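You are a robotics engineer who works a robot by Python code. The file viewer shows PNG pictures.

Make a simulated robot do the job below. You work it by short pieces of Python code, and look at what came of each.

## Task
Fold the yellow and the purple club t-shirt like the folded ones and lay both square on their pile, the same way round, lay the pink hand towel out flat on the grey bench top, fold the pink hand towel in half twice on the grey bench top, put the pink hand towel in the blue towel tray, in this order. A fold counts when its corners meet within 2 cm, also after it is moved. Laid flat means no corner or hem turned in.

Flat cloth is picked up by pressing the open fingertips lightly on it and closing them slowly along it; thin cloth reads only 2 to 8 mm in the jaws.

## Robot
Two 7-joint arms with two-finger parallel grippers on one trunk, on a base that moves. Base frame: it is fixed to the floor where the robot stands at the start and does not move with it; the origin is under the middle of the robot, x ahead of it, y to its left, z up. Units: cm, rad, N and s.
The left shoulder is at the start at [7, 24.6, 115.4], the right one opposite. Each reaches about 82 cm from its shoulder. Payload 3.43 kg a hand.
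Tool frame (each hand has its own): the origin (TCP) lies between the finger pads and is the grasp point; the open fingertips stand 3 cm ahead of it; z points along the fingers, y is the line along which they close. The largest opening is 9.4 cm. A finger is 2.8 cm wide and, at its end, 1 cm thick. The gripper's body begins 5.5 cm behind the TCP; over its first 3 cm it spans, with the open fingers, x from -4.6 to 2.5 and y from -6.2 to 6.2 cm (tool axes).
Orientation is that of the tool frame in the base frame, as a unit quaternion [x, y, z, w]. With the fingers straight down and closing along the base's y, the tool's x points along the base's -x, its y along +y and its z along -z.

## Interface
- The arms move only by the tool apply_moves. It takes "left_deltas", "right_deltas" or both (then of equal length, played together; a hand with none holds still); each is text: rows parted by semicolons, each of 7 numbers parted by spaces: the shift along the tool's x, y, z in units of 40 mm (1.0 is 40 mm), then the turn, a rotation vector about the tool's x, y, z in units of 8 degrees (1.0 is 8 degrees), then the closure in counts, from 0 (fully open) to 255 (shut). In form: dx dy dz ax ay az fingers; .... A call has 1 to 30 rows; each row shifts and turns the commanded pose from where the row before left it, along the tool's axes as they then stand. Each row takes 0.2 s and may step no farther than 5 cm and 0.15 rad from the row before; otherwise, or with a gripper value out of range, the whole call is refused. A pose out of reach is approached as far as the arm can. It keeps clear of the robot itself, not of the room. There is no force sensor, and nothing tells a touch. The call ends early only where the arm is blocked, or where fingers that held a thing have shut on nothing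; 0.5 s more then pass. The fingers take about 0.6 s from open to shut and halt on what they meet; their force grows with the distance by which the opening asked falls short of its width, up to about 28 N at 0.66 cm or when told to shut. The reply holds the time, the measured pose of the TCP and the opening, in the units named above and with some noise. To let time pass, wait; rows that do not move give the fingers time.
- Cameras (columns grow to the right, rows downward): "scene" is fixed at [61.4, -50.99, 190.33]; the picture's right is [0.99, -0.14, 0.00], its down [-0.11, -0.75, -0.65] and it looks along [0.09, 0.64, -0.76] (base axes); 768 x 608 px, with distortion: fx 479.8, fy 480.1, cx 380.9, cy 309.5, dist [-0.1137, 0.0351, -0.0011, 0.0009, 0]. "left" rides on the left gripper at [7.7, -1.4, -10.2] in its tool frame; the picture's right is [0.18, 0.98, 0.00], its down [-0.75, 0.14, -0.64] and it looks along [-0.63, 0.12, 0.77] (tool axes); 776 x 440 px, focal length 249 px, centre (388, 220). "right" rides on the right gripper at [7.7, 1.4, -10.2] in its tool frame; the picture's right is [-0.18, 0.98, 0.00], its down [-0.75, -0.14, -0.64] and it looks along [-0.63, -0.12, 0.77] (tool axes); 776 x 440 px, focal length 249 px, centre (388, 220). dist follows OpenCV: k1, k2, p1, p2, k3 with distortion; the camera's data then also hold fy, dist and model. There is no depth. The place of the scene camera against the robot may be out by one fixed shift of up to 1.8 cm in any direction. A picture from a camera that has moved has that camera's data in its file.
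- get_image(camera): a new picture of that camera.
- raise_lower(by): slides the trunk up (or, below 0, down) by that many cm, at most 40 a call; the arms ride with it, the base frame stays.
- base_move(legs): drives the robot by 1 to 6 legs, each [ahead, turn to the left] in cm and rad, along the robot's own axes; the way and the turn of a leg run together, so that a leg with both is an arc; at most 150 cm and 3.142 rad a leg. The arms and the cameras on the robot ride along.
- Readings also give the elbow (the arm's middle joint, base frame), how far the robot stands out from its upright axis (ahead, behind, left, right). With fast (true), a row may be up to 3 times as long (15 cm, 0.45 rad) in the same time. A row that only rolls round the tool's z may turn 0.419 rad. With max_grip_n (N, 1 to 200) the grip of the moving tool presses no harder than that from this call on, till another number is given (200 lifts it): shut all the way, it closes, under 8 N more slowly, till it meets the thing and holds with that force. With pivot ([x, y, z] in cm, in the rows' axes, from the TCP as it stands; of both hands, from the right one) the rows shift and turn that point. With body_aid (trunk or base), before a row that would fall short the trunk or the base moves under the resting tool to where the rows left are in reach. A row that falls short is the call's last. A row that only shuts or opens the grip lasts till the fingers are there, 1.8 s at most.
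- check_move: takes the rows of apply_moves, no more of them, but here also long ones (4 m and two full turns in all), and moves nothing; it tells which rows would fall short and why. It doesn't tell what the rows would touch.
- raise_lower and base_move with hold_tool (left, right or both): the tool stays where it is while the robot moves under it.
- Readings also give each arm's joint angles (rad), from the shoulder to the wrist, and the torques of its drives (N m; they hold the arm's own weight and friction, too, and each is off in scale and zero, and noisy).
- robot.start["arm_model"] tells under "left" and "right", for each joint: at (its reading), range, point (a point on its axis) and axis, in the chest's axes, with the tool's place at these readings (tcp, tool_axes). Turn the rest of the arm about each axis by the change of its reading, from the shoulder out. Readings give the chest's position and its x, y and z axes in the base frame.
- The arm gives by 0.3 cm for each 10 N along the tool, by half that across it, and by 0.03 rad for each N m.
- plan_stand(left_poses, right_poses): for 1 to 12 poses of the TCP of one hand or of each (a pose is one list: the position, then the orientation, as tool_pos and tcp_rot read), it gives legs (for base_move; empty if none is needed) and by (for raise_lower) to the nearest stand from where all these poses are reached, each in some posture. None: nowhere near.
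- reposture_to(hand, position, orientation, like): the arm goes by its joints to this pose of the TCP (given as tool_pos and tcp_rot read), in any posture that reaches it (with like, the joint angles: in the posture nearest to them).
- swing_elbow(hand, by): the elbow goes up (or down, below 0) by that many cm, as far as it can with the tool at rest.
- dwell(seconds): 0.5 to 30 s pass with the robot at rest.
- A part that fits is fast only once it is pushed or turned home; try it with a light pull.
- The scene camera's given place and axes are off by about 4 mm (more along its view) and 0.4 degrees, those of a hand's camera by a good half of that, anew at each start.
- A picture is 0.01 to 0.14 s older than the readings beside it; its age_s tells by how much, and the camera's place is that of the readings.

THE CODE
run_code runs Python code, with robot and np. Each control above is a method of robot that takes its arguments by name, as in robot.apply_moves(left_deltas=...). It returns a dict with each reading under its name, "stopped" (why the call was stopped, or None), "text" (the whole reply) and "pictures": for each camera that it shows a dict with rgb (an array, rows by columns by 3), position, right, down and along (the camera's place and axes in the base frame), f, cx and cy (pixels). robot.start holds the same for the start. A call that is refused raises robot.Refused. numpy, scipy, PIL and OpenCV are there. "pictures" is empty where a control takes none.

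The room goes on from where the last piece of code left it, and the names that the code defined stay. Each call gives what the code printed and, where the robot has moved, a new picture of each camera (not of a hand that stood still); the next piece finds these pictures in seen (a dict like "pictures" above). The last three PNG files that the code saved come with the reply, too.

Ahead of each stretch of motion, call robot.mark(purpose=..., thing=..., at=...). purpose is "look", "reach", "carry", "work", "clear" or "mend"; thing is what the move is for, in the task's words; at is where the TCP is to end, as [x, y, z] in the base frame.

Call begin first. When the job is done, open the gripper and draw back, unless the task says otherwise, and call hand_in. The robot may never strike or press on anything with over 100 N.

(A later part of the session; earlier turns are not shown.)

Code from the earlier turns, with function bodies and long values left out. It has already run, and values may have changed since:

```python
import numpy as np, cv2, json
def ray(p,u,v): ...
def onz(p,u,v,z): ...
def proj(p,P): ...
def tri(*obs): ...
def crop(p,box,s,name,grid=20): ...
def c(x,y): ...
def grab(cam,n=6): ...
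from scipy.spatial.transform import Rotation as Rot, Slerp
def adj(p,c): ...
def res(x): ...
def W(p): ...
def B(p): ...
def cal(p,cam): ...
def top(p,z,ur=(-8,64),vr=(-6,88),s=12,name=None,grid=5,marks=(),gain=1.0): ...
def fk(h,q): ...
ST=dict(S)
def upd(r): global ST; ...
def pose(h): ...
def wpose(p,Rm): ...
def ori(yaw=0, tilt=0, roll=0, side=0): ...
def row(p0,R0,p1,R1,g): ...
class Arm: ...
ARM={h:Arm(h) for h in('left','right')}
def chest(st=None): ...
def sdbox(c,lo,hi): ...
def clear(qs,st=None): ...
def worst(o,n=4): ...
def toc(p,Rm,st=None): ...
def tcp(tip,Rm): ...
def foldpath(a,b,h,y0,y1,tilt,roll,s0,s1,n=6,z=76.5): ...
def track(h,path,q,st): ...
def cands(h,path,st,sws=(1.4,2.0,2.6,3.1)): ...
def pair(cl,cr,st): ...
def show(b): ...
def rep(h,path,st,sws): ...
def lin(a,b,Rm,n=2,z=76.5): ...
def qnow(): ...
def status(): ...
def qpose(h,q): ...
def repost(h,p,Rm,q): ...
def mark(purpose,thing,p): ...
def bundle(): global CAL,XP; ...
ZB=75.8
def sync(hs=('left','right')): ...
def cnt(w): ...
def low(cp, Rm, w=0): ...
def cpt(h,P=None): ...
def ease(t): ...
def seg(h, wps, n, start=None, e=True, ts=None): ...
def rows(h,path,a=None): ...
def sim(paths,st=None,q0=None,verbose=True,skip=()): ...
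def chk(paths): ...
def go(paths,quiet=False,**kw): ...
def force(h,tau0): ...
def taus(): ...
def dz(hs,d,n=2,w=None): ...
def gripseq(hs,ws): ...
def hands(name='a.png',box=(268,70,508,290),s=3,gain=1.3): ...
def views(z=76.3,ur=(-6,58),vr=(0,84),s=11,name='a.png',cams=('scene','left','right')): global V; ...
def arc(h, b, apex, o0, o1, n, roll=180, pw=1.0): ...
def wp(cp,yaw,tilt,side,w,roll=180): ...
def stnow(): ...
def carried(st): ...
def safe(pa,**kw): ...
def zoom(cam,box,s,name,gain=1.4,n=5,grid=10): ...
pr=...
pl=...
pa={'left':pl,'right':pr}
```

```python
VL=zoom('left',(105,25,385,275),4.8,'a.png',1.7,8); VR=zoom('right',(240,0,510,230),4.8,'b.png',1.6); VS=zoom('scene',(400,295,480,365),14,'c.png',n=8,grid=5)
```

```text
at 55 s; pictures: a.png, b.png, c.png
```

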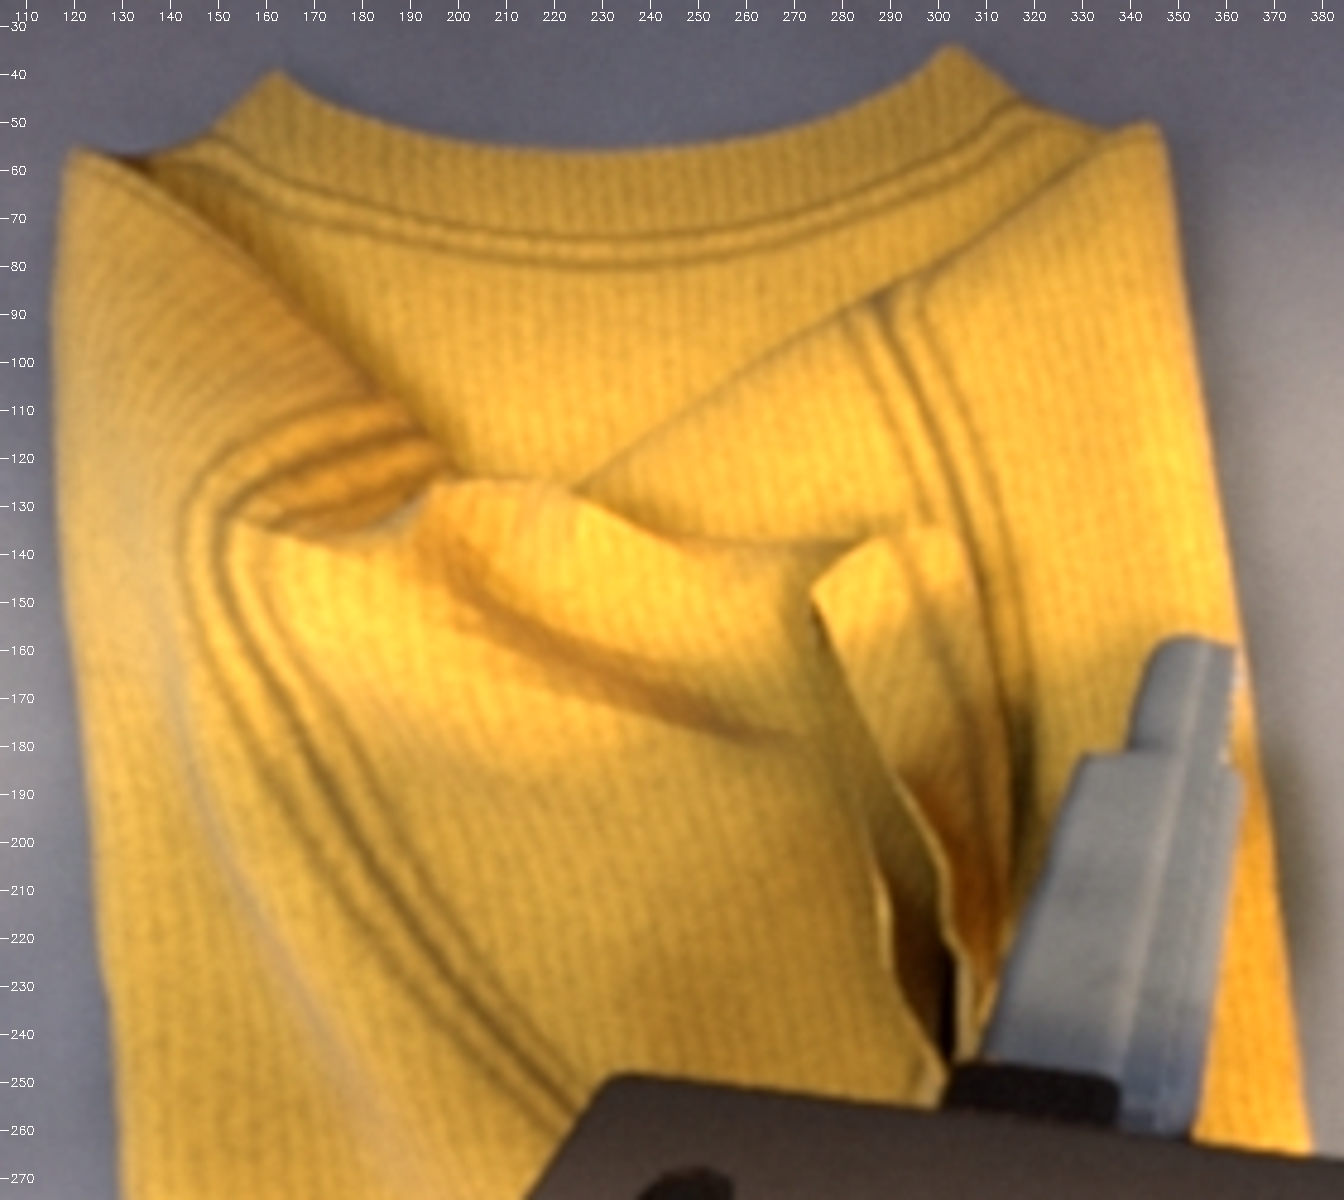

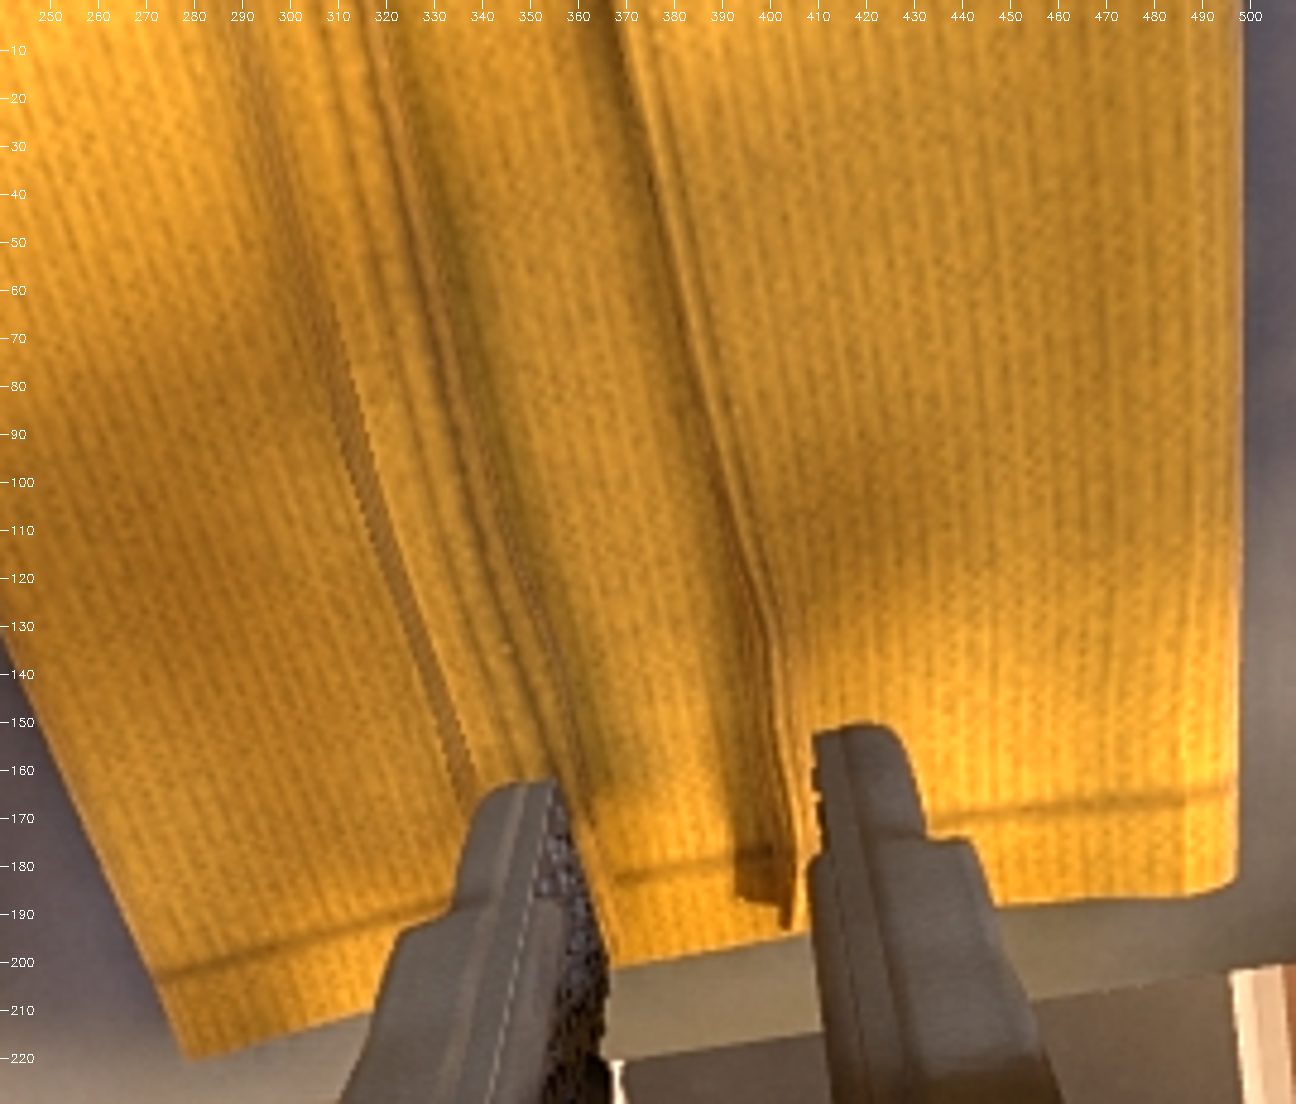

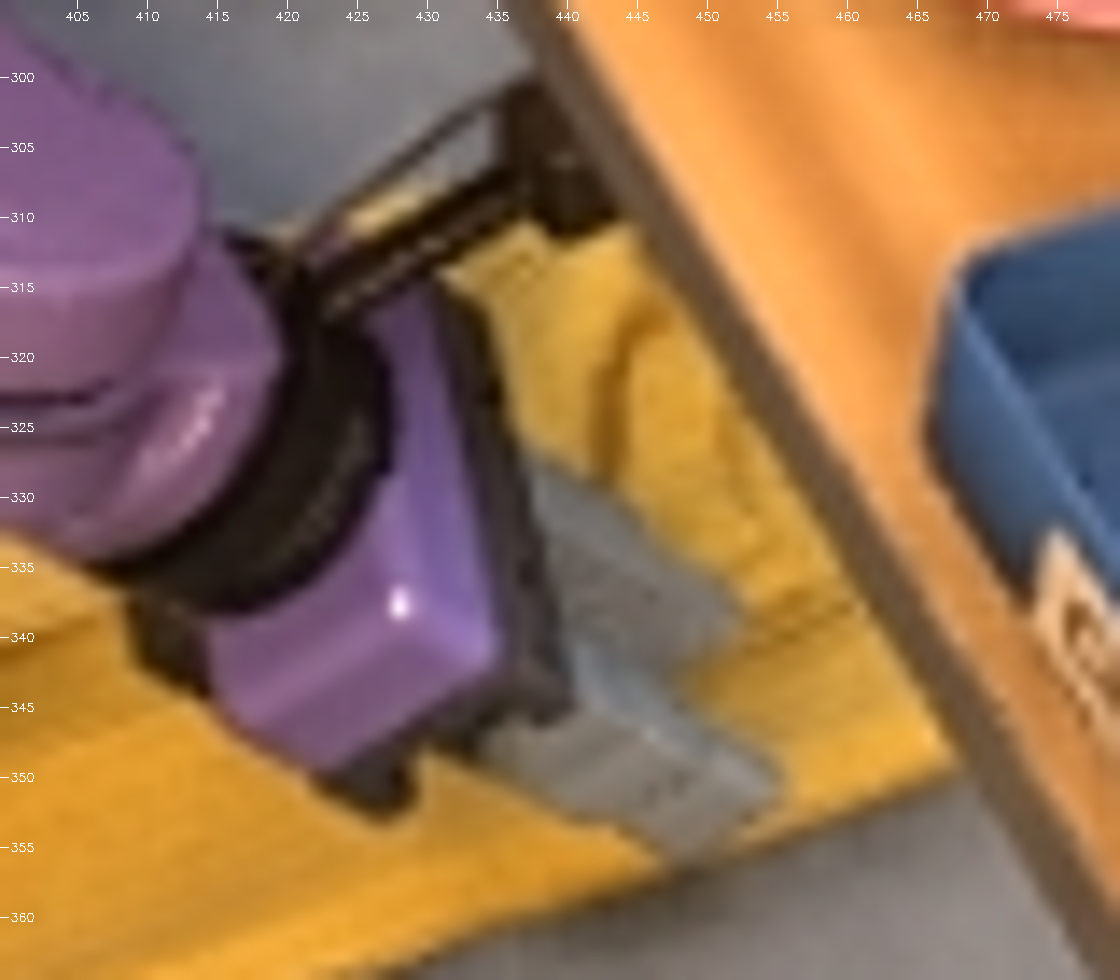

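```python
VL1=VL
pa={'left':seg('left',[wp([39.0,41.5,ZB+4.2],-12,42,0,4.4),wp([39.6,42.4,ZB+3.0],-12,42,0,4.4)],6)}
sim(pa)
mark('mend','yellow club t-shirt',pa['left'][-1][0])
safe(pa); VL2=zoom('left',(200,25,500,275),4.4,'a.png',1.7,6)
```

```text
sim 6 err {'left': 0.01} lim {'left': (0.37, 2)} step {'left': [1.8, 0.016]} 
    [('l:shelf', 5.1, 'wrist@2'), ('arms', 5.4, 'fa3/cam@0'), ('l:handle', 7.2, 'sh@0'), ('l:bench', 8.0, 'body-@5'), ('r:pile', 10.9, 'elbow@0')] 
    {'left': [1.69, 0.01, 0.82, 1.09, 1.1, 0.58, 1.07]}
err {'left': ([0.0, -0.06, 0.02], 0.002)}
t 56.8 stopped None chest [-29.9  37.3 111.5] 5.7
  left tip [40.62 42.13 79.76] z [ 0.65 -0.14 -0.74] grip 4.24 q [1.69 0.01 0.83 1.09 1.1  0.58 1.06] sw 2.4 elb [  4.  64. 113.]
  right tip [ 4.91 43.44 81.09] z [ 0.26  0.01 -0.97] grip 2.95 q [ 1.    0.28  1.7   2.08 -0.05  2.33  0.88] sw 1.31 elb [ 4. 11. 96.]
   [('l:shelf', 5.9, 'fa3'), ('l:handle', 7.2, 'sh'), ('l:bench', 8.0, 'body+'), ('arms', 8.8, 'fa3/cam'), ('r:pile', 10.8, 'elbow')]
at 57 s; pictures: scene, left, a.png
```

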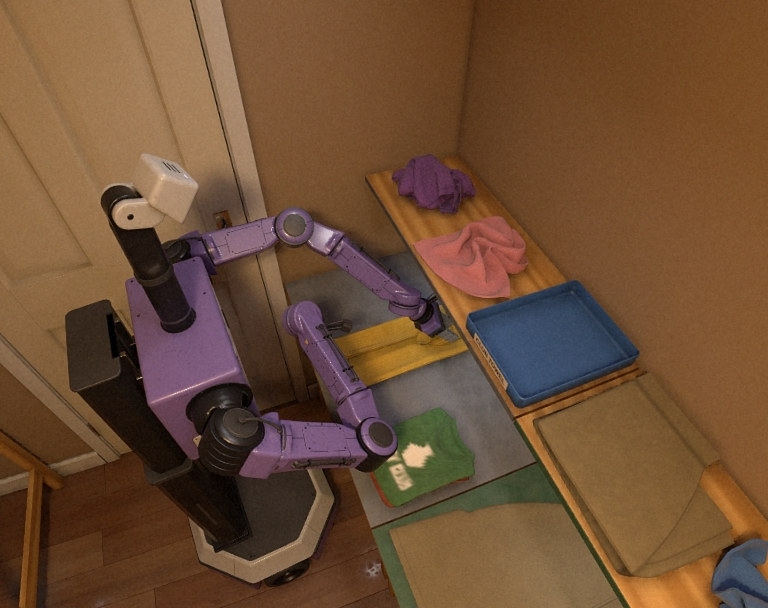

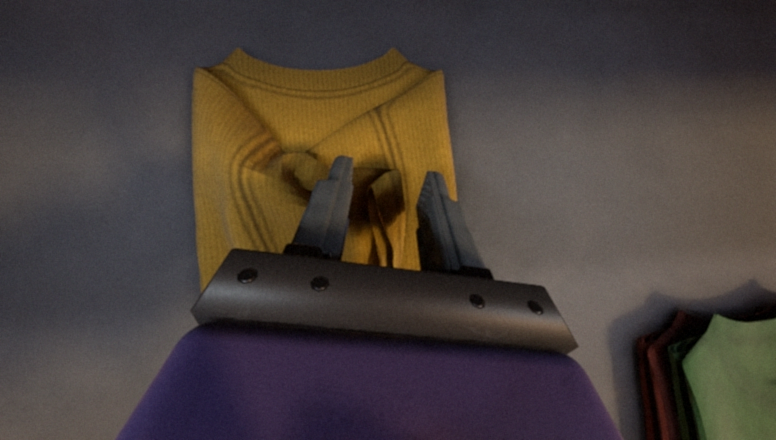

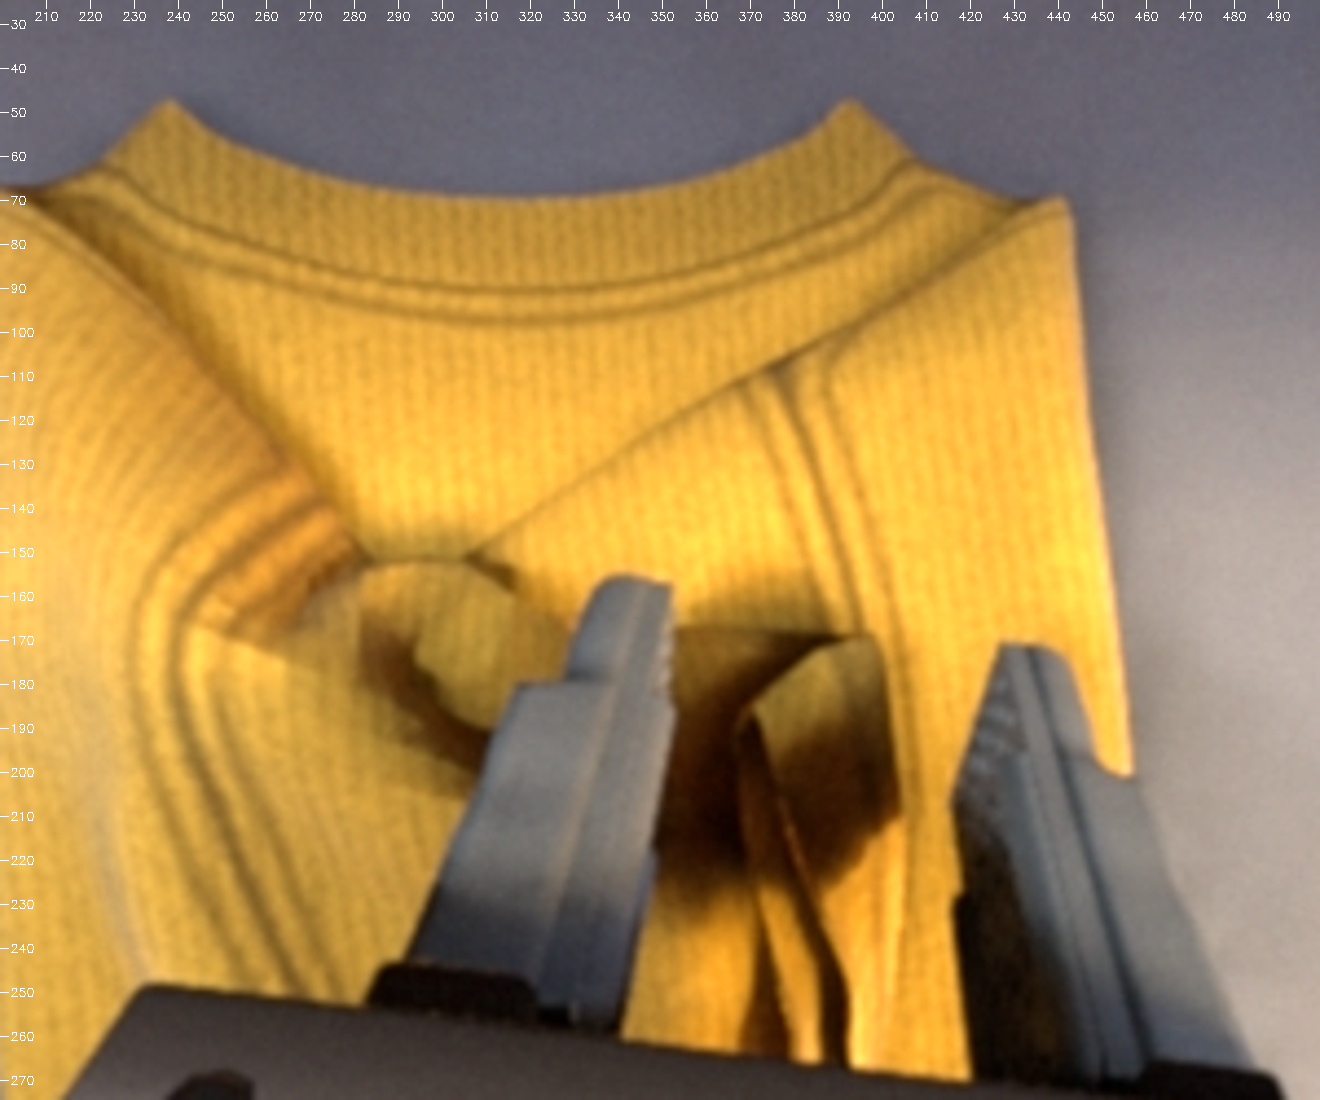

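```python
for n,a,b in(('cuff corner',(273.5,147.5),(369.5,184.5)),('crease top',(303,134),(398,169)),('seam bend',(153,132),(243,165)),('top edge',(223,126),(306,151.5)),('R seam end',(287,86),(375,108)),('neckL',(162.5,38.5),(238,46.5)),('neckR',(303,34),(392.5,46.5)),('foldR',(344,50),(441,69))):
    X,e=tri((VL1,*a),(VL2,*b)); print(n,B(X).round(1),e)
```

```text
cuff corner [40.6 43.  79. ] [0.02, 0.02]
crease top [41.7 40.9 78.3] [0.06, 0.06]
seam bend [41.9 50.2 80. ] [0.0, 0.0]
top edge [43.5 47.2 77. ] [0.01, 0.01]
R seam end [46.7 42.1 76.6] [0.03, 0.03]
neckL [51.7 51.7 75.9] [0.03, 0.03]
neckR [51.8 40.3 76. ] [0.0, 0.0]
foldR [49.4 36.9 77.1] [0.01, 0.01]
at 57 s; pictures: none, as the robot has not moved
```

```python
pl=seg('left',[wp([39.4,42.5,ZB+2.15],-12,42,0,4.2)],2)
pl+=seg('left',[wp([39.4,42.2,ZB+2.15],-12,42,0,1.2)],5,start=pl[-1],e=False)
pl+=[wp([39.4,42.1,ZB+2.15],-12,42,0,0),wp([39.4,42.05,ZB+2.2],-12,42,0,0),wp([39.4,42.0,ZB+2.25],-12,42,0,0)]
mark('mend','yellow club t-shirt',low([38.7,38.5,ZB+2.3],ori(-20,42,180,15)))
safe({'left':pl})
if ST['left_grip_width']>0.1:
    pa={'left':seg('left',[wp([39.0,40.3,ZB+2.9],-16,42,10,0),wp([38.6,38.5,ZB+2.4],-20,42,22,0)],7)}; sim(pa); safe(pa)
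VL=zoom('left',(200,0,520,275),4.2,'a.png',1.7,6); top(VL,77,(25,55),(28,62),30,'b.png',gain=1.5)
```

```text
err {'left': ([0.03, -0.09, 0.04], 0.002)}
t 60.3 stopped None chest [-29.9  37.3 111.5] 5.7
  left tip [40.45 41.7  79.03] z [ 0.65 -0.14 -0.74] grip 0.32 q [ 1.67 -0.    0.83  1.07  1.08  0.58  1.08] sw 2.4 elb [  4.  63. 112.]
  right tip [ 4.91 43.44 81.09] z [ 0.26  0.01 -0.97] grip 2.95 q [ 1.    0.28  1.7   2.08 -0.05  2.33  0.88] sw 1.31 elb [ 4. 11. 96.]
   [('l:shelf', 6.5, 'fa3'), ('l:handle', 7.2, 'sh'), ('l:bench', 7.4, 'body+'), ('arms', 8.3, 'fa2/cam'), ('r:pile', 10.8, 'elbow')]
sim 7 err {'left': 0.01} lim {'left': (0.15, 2)} step {'left': [0.9, 0.077]} 
    [('arms', 3.2, 'fa2/cam@6'), ('l:bench', 5.7, 'body+@6'), ('l:shelf', 6.4, 'fa3@1'), ('l:handle', 7.2, 'sh@3'), ('r:pile', 10.8, 'elbow@0')] 
    {'left': [1.7, -0.25, 0.67, 0.99, 0.99, 0.78, 0.96]}
err {'left': ([0.07, -0.07, 0.01], 0.004)}
t 62.3 stopped None chest [-29.9  37.3 111.5] 5.7
  left tip [39.54 37.75 79.09] z [ 0.73  0.04 -0.69] grip 0.32 q [ 1.7  -0.27  0.65  0.99  1.01  0.77  0.96] sw 2.66 elb [  3.  56. 113.]
  right tip [ 4.91 43.44 81.09] z [ 0.26  0.01 -0.97] grip 2.95 q [ 1.    0.28  1.7   2.08 -0.05  2.33  0.88] sw 1.31 elb [ 4. 11. 96.]
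   [('arms', 3.2, 'fa2/cam'), ('l:bench', 5.7, 'body+'), ('l:handle', 7.2, 'sh'), ('l:shelf', 8.5, 'fa3'), ('r:pile', 10.9, 'elbow')]
at 62 s; pictures: scene, left, a.png, b.png
```

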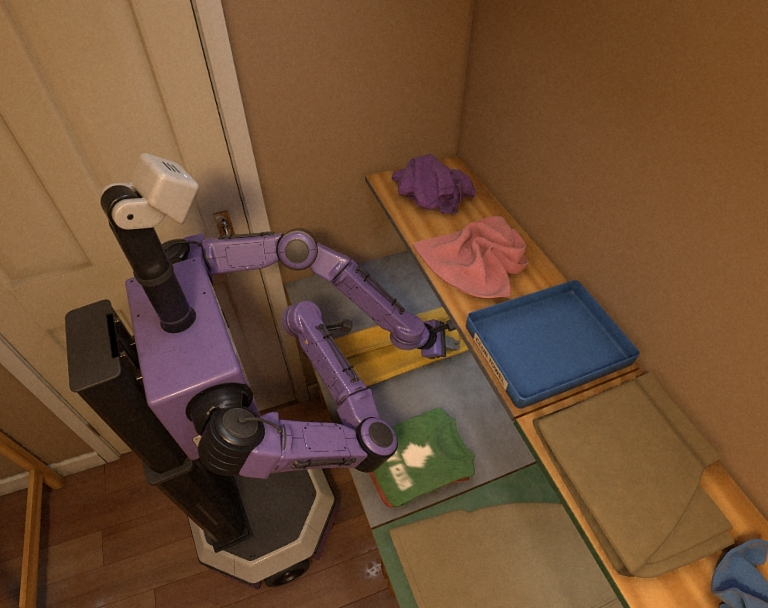

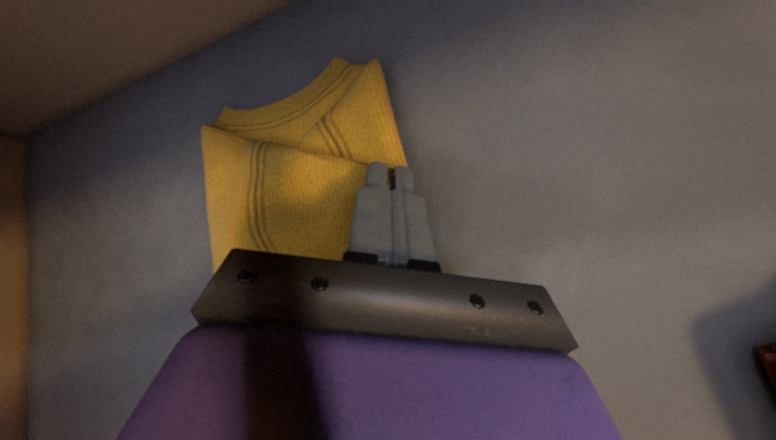

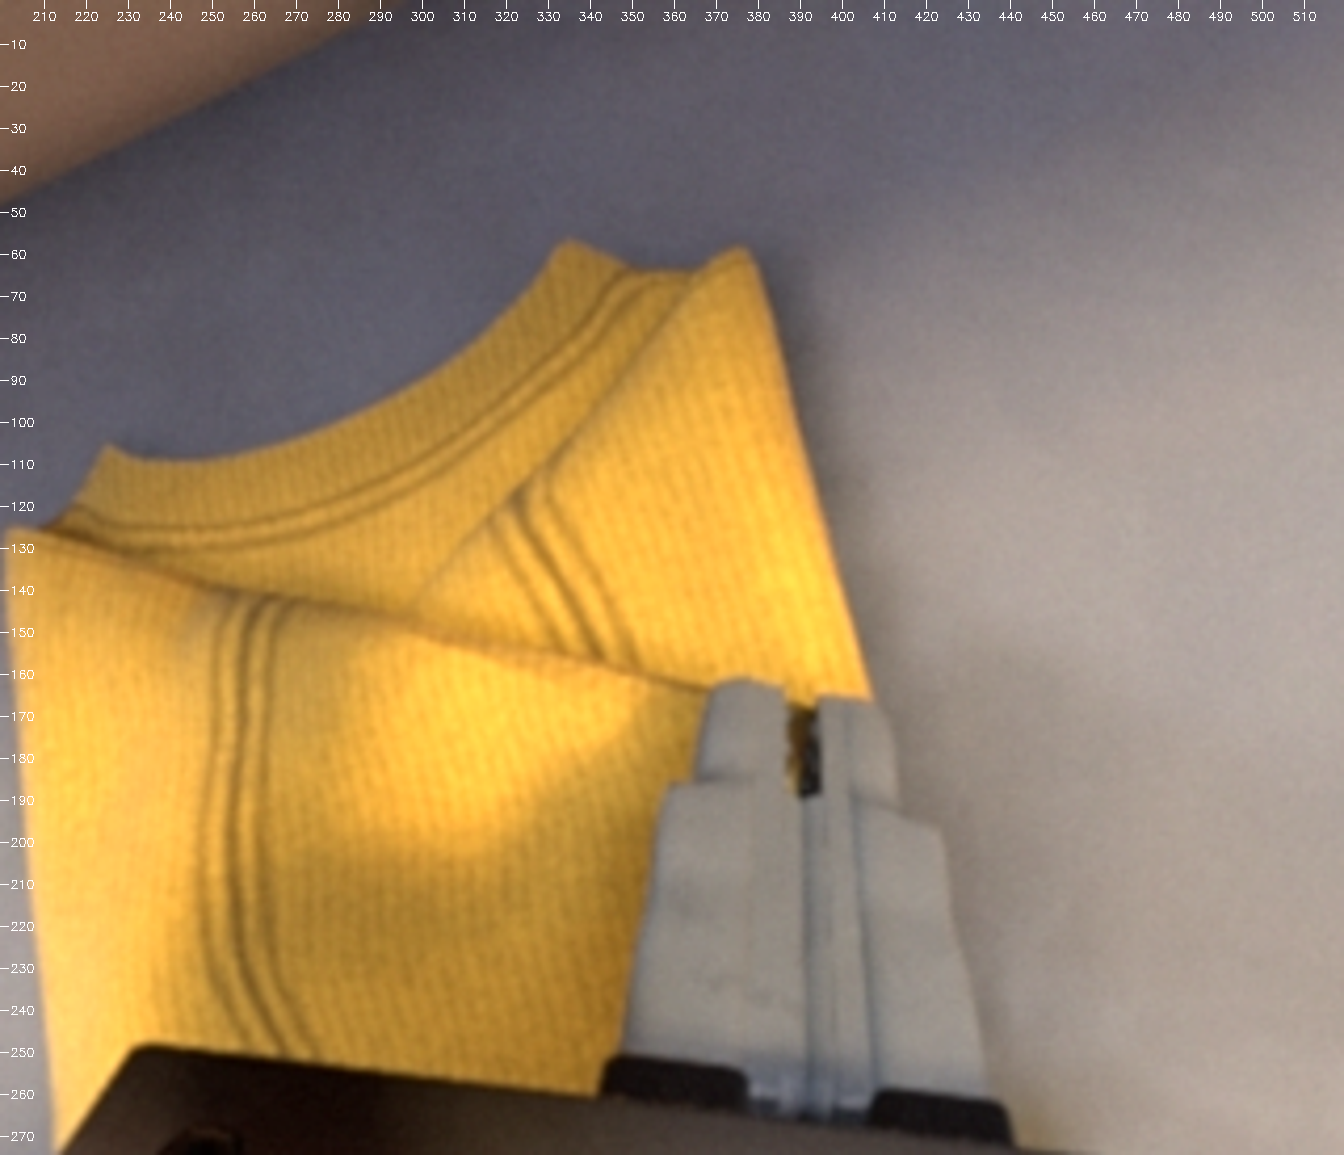

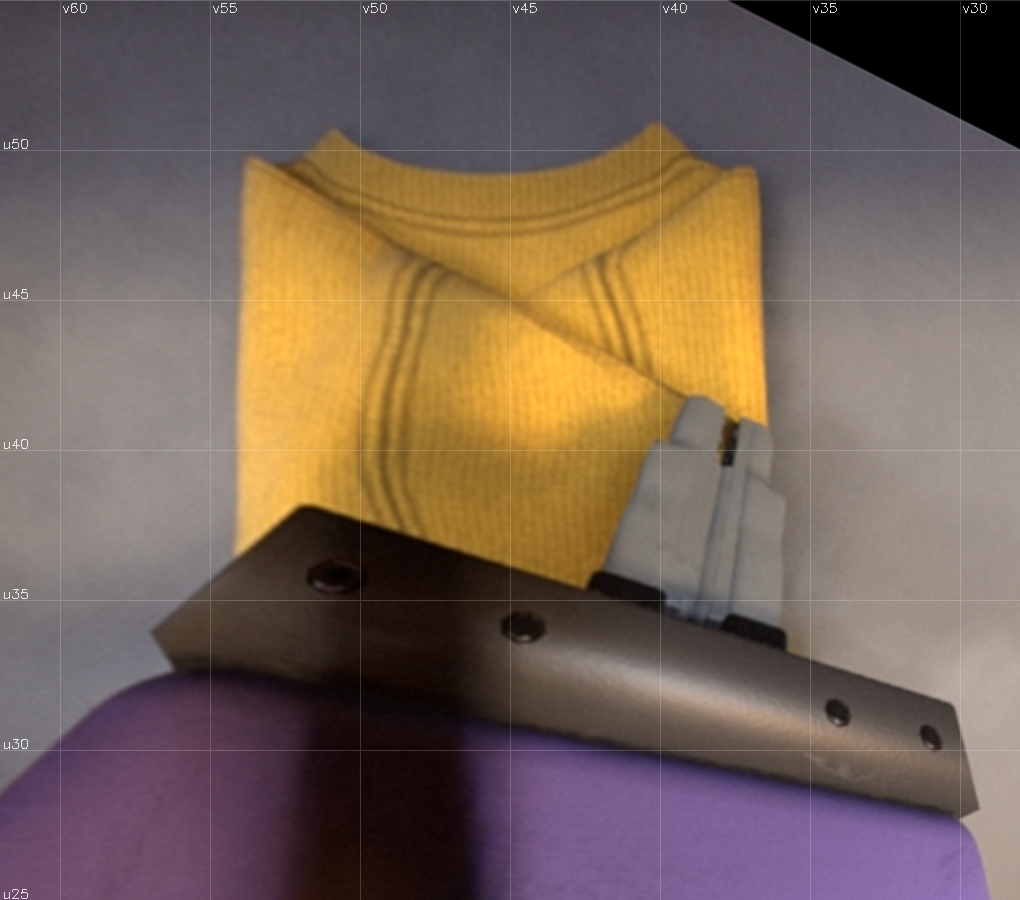

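```python
pl=seg('left',[wp([38.7,38.9,ZB+2.2],-20,42,20,0)],2)
pl+=seg('left',[wp([38.5,38.2,ZB+2.3],-18,42,12,2.2),wp([38.0,35.5,ZB+2.3],-16,42,3,2.2),wp([34,37,ZB+6.5],-12,45,0,3.5)],10,start=pl[-1],ts=[0,.3,.6,1],e=False)
pa={'left':pl}; sim(pa)
mark('clear','yellow club t-shirt',pa['left'][-1][0])
safe(pa); VL=zoom('left',(150,0,470,275),4.2,'a.png',1.7,4); top(VL,77,(25,55),(28,62),30,'b.png',gain=1.5)
st=(-50,35.5,3,116)
for h,v,ro in(('left',50.5,90),('left',50.5,-90),('right',38,-90),('right',38,90)):
    for n,p,t in(('grip',[2,v,76.5],60),('top',[-12,v,99],5),('end',[18,v,78.5],12)):
        Rm=ori(0,t,ro)
        for sw in((2.6,3.0) if h=='left' else (1.4,2.2)):
            print(h,ro,n,sw,[q.round(1).tolist() for q in ARM[h].sols(*toc(tcp(p,Rm),Rm,st),sw)])
```

```text
sim 12 err {'left': 0.01} lim {'left': (0.15, 2)} step {'left': [2.3, 0.054]} 
    [('arms', 3.4, 'fa2/cam@0'), ('l:bench', 5.7, 'body+@1'), ('l:shelf', 7.2, 'wrist@10'), ('l:handle', 7.2, 'sh@11'), ('r:pile', 10.9, 'elbow@0')] 
    {'left': [1.87, -0.04, 0.8, 1.38, 0.84, 0.71, 1.46]}
err {'left': ([0.05, -0.08, 0.09], 0.003)}
t 65.4 stopped None chest [-29.8  37.3 111.5] 5.7
  left tip [35.02 36.7  83.38] z [ 0.69 -0.15 -0.71] grip 3.54 q [ 1.86 -0.03  0.82  1.38  0.84  0.72  1.43] sw 2.5 elb [  3.  62. 118.]
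  right tip [ 4.92 43.43 81.08] z [ 0.26  0.01 -0.97] grip 2.95 q [ 1.    0.28  1.7   2.08 -0.05  2.33  0.88] sw 1.31 elb [ 4. 11. 96.]
   [('arms', 3.7, 'wrist/cam'), ('l:shelf', 7.1, 'wrist'), ('l:handle', 7.2, 'sh'), ('r:pile', 10.9, 'elbow'), ('l:bench', 11.2, 'body-')]
left 90 grip 2.6 [[1.7, 0.2, 0.4, 1.9, -0.3, 1.5, -2.5], [1.7, 0.2, 0.4, 1.9, -2.6, -1.5, 1.5]]
left 90 grip 3.0 [[1.8, -0.2, 0.2, 1.9, -0.1, 1.4, -2.2], [1.8, -0.2, 0.2, 1.9, -2.5, -1.4, 1.8]]
left 90 top 2.6 [[2.7, 0.5, 0.6, 2.3, 1.9, 1.1, 2.3], [2.7, 0.5, 0.6, 2.3, -0.6, -1.1, -0.2]]
left 90 top 3.0 [[2.9, 0.2, 0.4, 2.3, 2.5, 0.8, 2.1], [2.9, 0.2, 0.4, 2.3, -0.2, -0.8, -0.7]]
left 90 end 2.6 [[1.6, -0.0, 0.6, 0.7, -0.5, -1.0, -0.9], [1.6, -0.0, 0.6, 0.7, 2.1, 1.0, 1.7]]
left 90 end 3.0 [[1.7, -0.1, 0.2, 0.7, 2.6, 0.9, 1.6], [1.7, -0.1, 0.2, 0.7, -0.1, -0.9, -1.0]]
left -90 grip 2.6 [[1.7, 0.2, 0.4, 1.9, -0.3, 1.5, 0.6], [1.7, 0.2, 0.4, 1.9, -2.6, -1.5, -1.7]]
left -90 grip 3.0 [[1.8, -0.2, 0.2, 1.9, -0.1, 1.4, 1.0], [1.8, -0.2, 0.2, 1.9, -2.5, -1.4, -1.4]]
left -90 top 2.6 [[2.7, 0.5, 0.6, 2.3, 1.9, 1.1, -0.8], [2.7, 0.5, 0.6, 2.3, -0.6, -1.1, 2.9]]
left -90 top 3.0 [[2.9, 0.2, 0.4, 2.3, 2.5, 0.8, -1.1], [2.9, 0.2, 0.4, 2.3, -0.2, -0.8, 2.5]]
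left -90 end 2.6 [[1.6, -0.0, 0.6, 0.7, -0.5, -1.0, 2.3], [1.6, -0.0, 0.6, 0.7, 2.1, 1.0, -1.4]]
left -90 end 3.0 [[1.7, -0.1, 0.2, 0.7, -0.1, -0.9, 2.1], [1.7, -0.1, 0.2, 0.7, 2.6, 0.9, -1.5]]
right -90 grip 1.4 [[0.9, 0.3, 1.4, 1.7, -0.7, 1.7, 2.8], [0.9, 0.3, 1.4, 1.7, -2.8, -1.7, 0.7]]
right -90 grip 2.2 [[1.4, 0.0, 0.8, 1.7, -2.3, -1.7, 1.3], [1.4, 0.0, 0.8, 1.7, -0.2, 1.7, -2.9]]
right -90 top 1.4 [[1.3, 0.3, 1.9, 2.0, 0.3, 2.5, 2.2], [1.3, 0.3, 1.9, 2.0, -0.8, -2.5, 1.1]]
right -90 top 2.2 [[2.0, 0.4, 1.3, 2.0, -0.8, -1.6, 0.5], [2.0, 0.4, 1.3, 2.0, 1.4, 1.6, 2.7]]
right -90 end 1.4 []
right -90 end 2.2 []
right 90 grip 1.4 [[0.9, 0.3, 1.4, 1.7, -0.7, 1.7, -0.3], [0.9, 0.3, 1.4, 1.7, -2.8, -1.7, -2.4]]
right 90 grip 2.2 [[1.4, 0.0, 0.8, 1.7, -2.3, -1.7, -1.9], [1.4, 0.0, 0.8, 1.7, -0.2, 1.7, 0.2]]
right 90 top 1.4 [[1.3, 0.3, 1.9, 2.0, 0.3, 2.5, -1.0], [1.3, 0.3, 1.9, 2.0, -0.8, -2.5, -2.1]]
right 90 top 2.2 [[2.0, 0.4, 1.3, 2.0, 1.4, 1.6, -0.4], [2.0, 0.4, 1.3, 2.0, -0.8, -1.6, -2.6]]
right 90 end 1.4 []
right 90 end 2.2 []
at 65 s; pictures: scene, left, a.png, b.png
```

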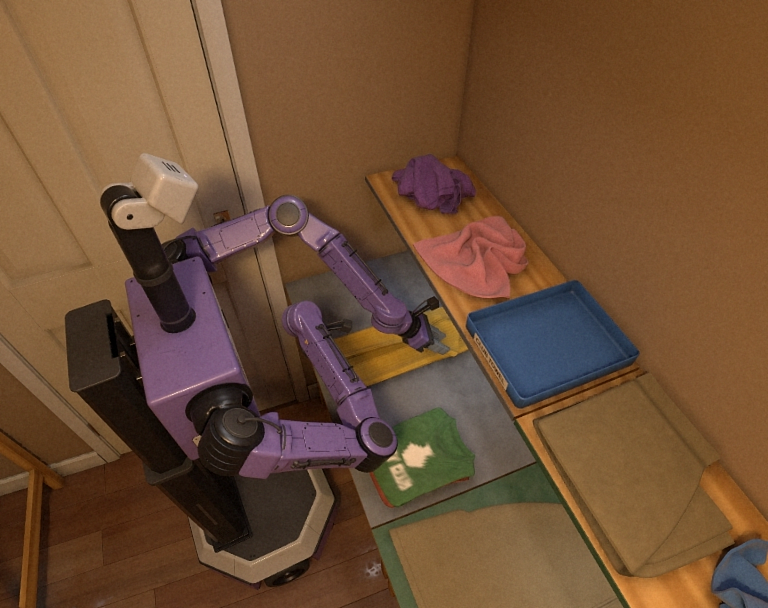

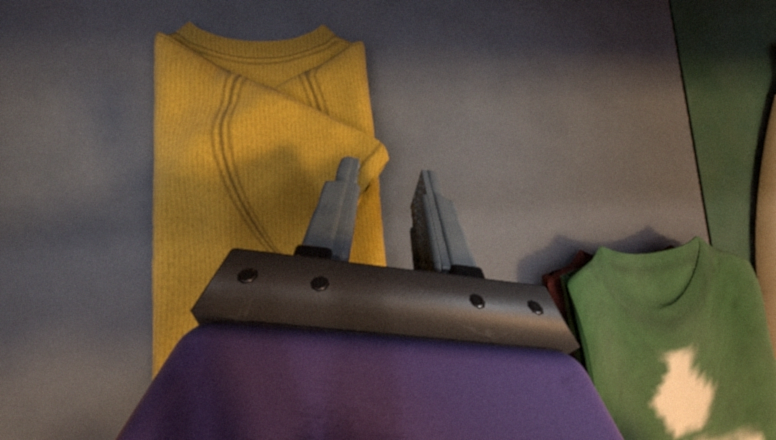

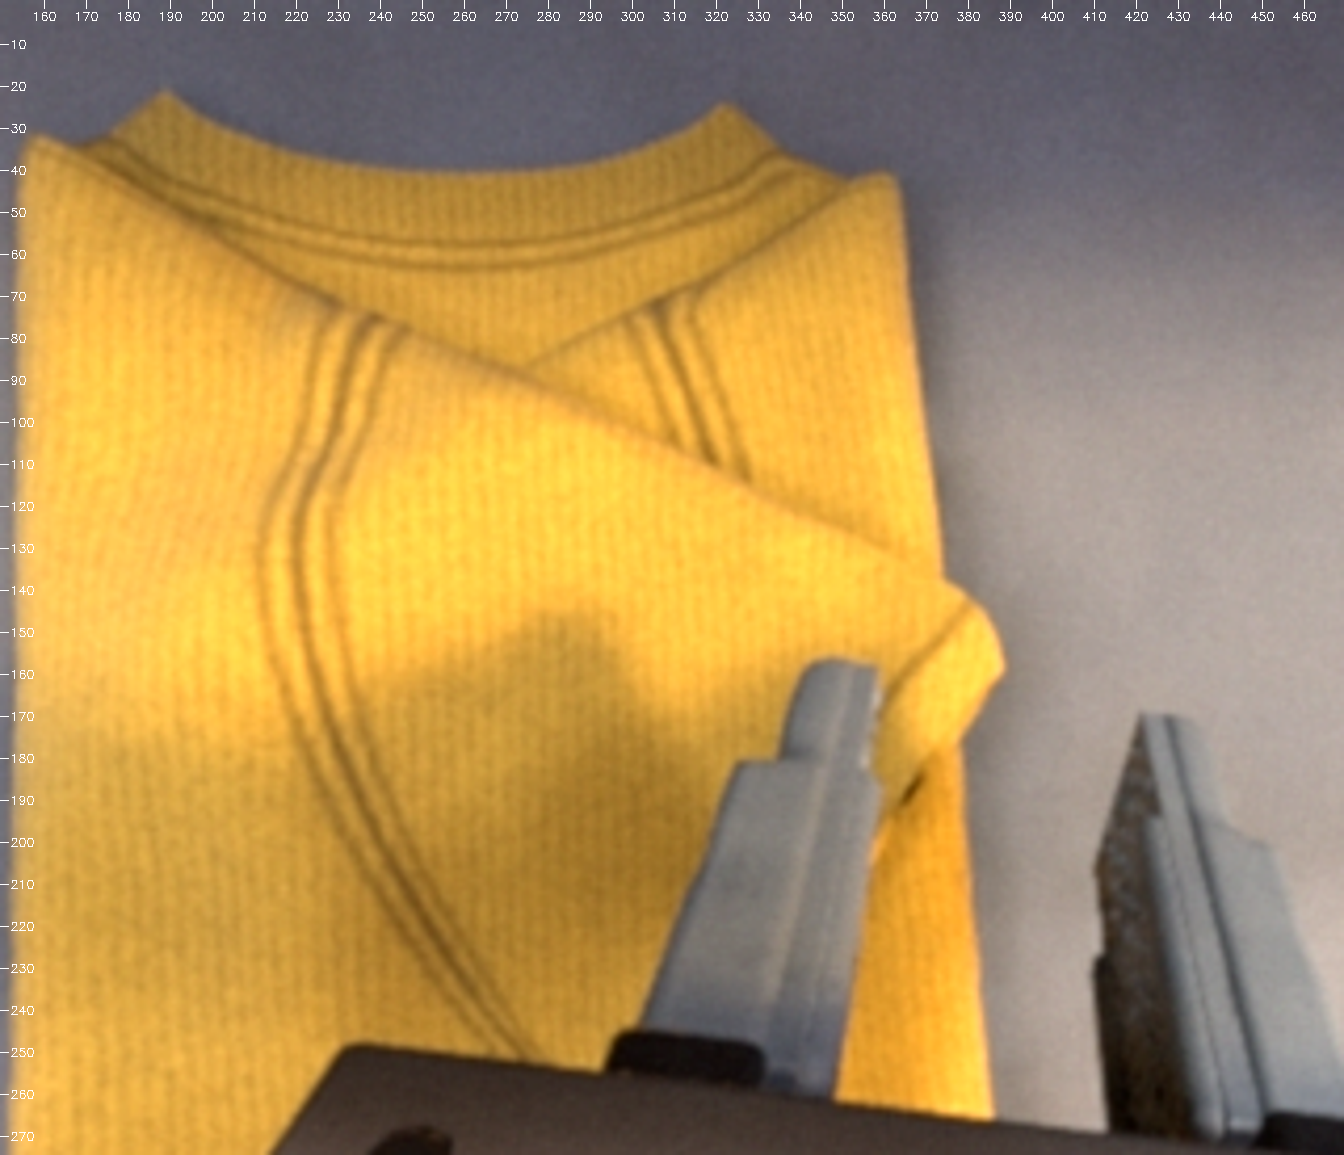

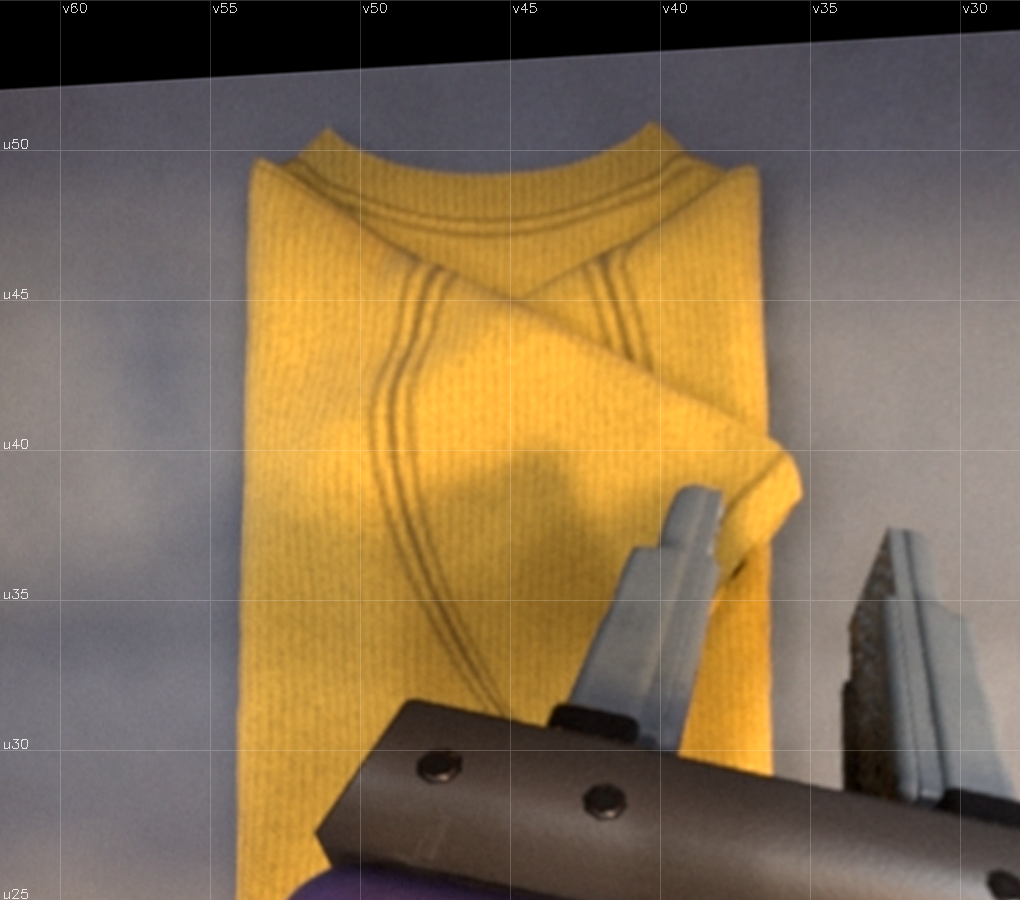

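```python
def oe(tilt,roll,spl,yaw=0):
    # closing in the u-z plane; spl>0 leans the fingers toward +v (about the closing axis)
    R0=ori(0,tilt,roll); s=np.sign(R0[1,0])
    return Rot.from_euler('z',yaw,degrees=True).as_matrix()@R0@Rot.from_euler('y',s*spl,degrees=True).as_matrix()
def tw(tip,Rm,w): return (tcp(tip,Rm),Rm,w)
for spL,spR in((-8,12),(-3,15),(-12,15)):
  print('---',spL,spR)
  st=(-55.7,34.7,5.7,111.5); c_=carried(st); pa={}
  for h,v,sp in(('left',50.7,spL),('right',38,spR)):
    pa[h]=seg(h,[tw([2,v,79],oe(60,-90,sp),4)],16,start=c_[h])
  q1=sim(pa,st,qnow(),skip=('bench',))
  pb={h:seg(h,[tw([0,v,76.5],oe(60,-90,sp),0),tw([-8,v,84],oe(40,-90,sp),0),tw([-14,v,97],oe(10,-90,sp),0),tw([-10,v,97.5],oe(5,-90,sp),0)],20,start=pa[h][-1]) for h,v,sp in(('left',50.7,spL),('right',38,spR))}
  q2=sim(pb,st,q1,skip=('bench',))
  st=(-40.8,36.2,5.7,111.5)
  pc={h:seg(h,[tw([13,v,91],oe(0,-90,sp),0),tw([18.5,v,79],oe(-5,-90,sp),0),tw([22,v,78.5],oe(0,-90,sp),0)],14,start=tw([5,v+1.5,97.5],oe(5,-90,sp),0)) for h,v,sp in(('left',50.7,spL),('right',38,spR))}
  q3=sim(pc,st,q2,skip=('bench',))
```

```text
--- -8 12
sim 16 err {'left': 0.01, 'right': 0} lim {'left': (0.3, 2), 'right': (0.25, 3)} step {'left': [1.6, 0.122], 'right': [1.8, 0.136]} 
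    [('arms', -1.4, 'wrist/body-@7'), ('r:chest', 8.7, 'elbow@15'), ('r:pile', 12.5, 'cam@15'), ('l:handle', 12.8, 'elbow@0'), ('l:pile', 13.7, 'body+@0')] 
    {'left': [2.05, -0.1, 0.21, 1.91, -0.28, 1.06, 1.2], 'right': [0.28, 0.27, 2.31, 1.82, -0.7, 1.22, 2.23]}
sim 20 err {'left': 0.01, 'right': 0} lim {'left': (0.0, 1), 'right': (0.0, 6)} step {'left': [2.5, 0.074], 'right': [2.5, 0.074]} 
    [('arms', 1.8, 'cam/box@3'), ('r:chest', 7.5, 'fa0@4'), ('r:pile', 12.8, 'cam@0'), ('l:chest', 13.8, 'fa1@12'), ('l:handle', 14.3, 'fa0@1')] 
    {'left': [2.8, 0.03, 0.31, 1.93, 0.23, -0.91, 1.98], 'right': [1.01, 0.24, 2.37, 1.88, -0.19, 2.83, 1.61]}
sim 14 err {'left': 0, 'right': 0.01} lim {'left': (0.21, 1), 'right': (0.0, 3)} step {'left': [3.2, 0.036], 'right': [3.2, 0.036]} 
    [('arms', 1.8, 'cam/box@8'), ('l:shelf', 4.6, 'wrist@13'), ('r:shelf', 4.8, 'wrist@13'), ('r:pile', 10.2, 'cam@13'), ('l:handle', 10.4, 'ua1@13')] 
    {'left': [1.8, -0.15, 0.23, 0.79, 0.26, -1.17, 2.01], 'right': [0.94, -0.01, 2.57, 0.92, -0.03, 2.02, 1.49]}
--- -3 15
sim 16 err {'left': 0.01, 'right': 0} lim {'left': (0.2, 2), 'right': (0.2, 3)} step {'left': [1.5, 0.121], 'right': [1.8, 0.135]} 
    [('arms', -1.6, 'wrist/body-@7'), ('r:chest', 8.3, 'elbow@15'), ('r:pile', 11.7, 'cam@15'), ('l:handle', 12.9, 'elbow@0'), ('l:pile', 13.7, 'body+@0')] 
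    {'left': [2.07, -0.2, 0.21, 1.9, -0.1, 1.06, 1.18], 'right': [0.24, 0.26, 2.37, 1.83, -0.63, 1.13, 2.19]}
sim 20 err {'left': 0.01, 'right': 0} lim {'left': (0.0, 1), 'right': (0.0, 6)} step {'left': [2.5, 0.074], 'right': [2.5, 0.074]} 
    [('arms', 1.4, 'cam/box@2'), ('r:chest', 7.0, 'fa0@4'), ('r:pile', 12.1, 'cam@0'), ('l:chest', 12.6, 'fa1@11'), ('l:wall', 16.0, 'sh@12')] 
    {'left': [2.8, -0.01, 0.34, 1.92, 0.14, -0.94, 2.1], 'right': [0.95, 0.23, 2.43, 1.9, -0.23, 2.84, 1.57]}
sim 14 err {'left': 0, 'right': 0.01} lim {'left': (0.21, 1), 'right': (0.0, 3)} step {'left': [3.2, 0.035], 'right': [3.2, 0.036]} 
    [('arms', 1.4, 'cam/box@8'), ('l:shelf', 4.5, 'wrist@13'), ('r:shelf', 5.0, 'wrist@13'), ('r:pile', 9.4, 'cam@13'), ('r:tray', 9.9, 'wrist@13')] 
    {'left': [1.79, -0.18, 0.23, 0.77, 0.18, -1.2, 2.11], 'right': [0.92, 0.02, 2.57, 0.95, 0.04, 1.98, 1.5]}
--- -12 15
sim 16 err {'left': 0.01, 'right': 0} lim {'left': (0.38, 2), 'right': (0.2, 3)} step {'left': [1.6, 0.123], 'right': [1.8, 0.135]} 
    [('arms', -0.9, 'wrist/body-@7'), ('r:chest', 8.3, 'elbow@15'), ('r:pile', 11.7, 'cam@15'), ('l:handle', 12.1, 'fa0@15'), ('l:pile', 13.7, 'body+@0')] 
    {'left': [2.04, -0.01, 0.22, 1.91, -0.41, 1.04, 1.21], 'right': [0.24, 0.26, 2.37, 1.83, -0.63, 1.13, 2.19]}
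sim 20 err {'left': 0.01, 'right': 0} lim {'left': (0.01, 1), 'right': (0.0, 6)} step {'left': [2.5, 0.074], 'right': [2.5, 0.074]} 
    [('arms', 3.5, 'cam/box@3'), ('r:chest', 7.0, 'fa0@4'), ('l:handle', 11.9, 'fa0@1'), ('r:pile', 12.1, 'cam@0'), ('l:wall', 12.9, 'elbow@8')] 
    {'left': [2.81, 0.01, 0.25, 1.94, 0.39, -0.9, 1.82], 'right': [0.95, 0.23, 2.43, 1.9, -0.23, 2.84, 1.57]}
sim 14 err {'left': 0, 'right': 0.01} lim {'left': (0.2, 1), 'right': (0.0, 3)} step {'left': [3.2, 0.036], 'right': [3.2, 0.036]} 
    [('arms', 3.5, 'cam/box@9'), ('l:shelf', 4.8, 'wrist@13'), ('r:shelf', 5.0, 'wrist@13'), ('r:pile', 9.4, 'cam@13'), ('r:tray', 9.9, 'wrist@13')] 
    {'left': [1.81, -0.14, 0.17, 0.81, 0.41, -1.16, 1.91], 'right': [0.92, 0.02, 2.57, 0.95, 0.04, 1.98, 1.5]}
at 65 s; pictures: none, as the robot has not moved
```

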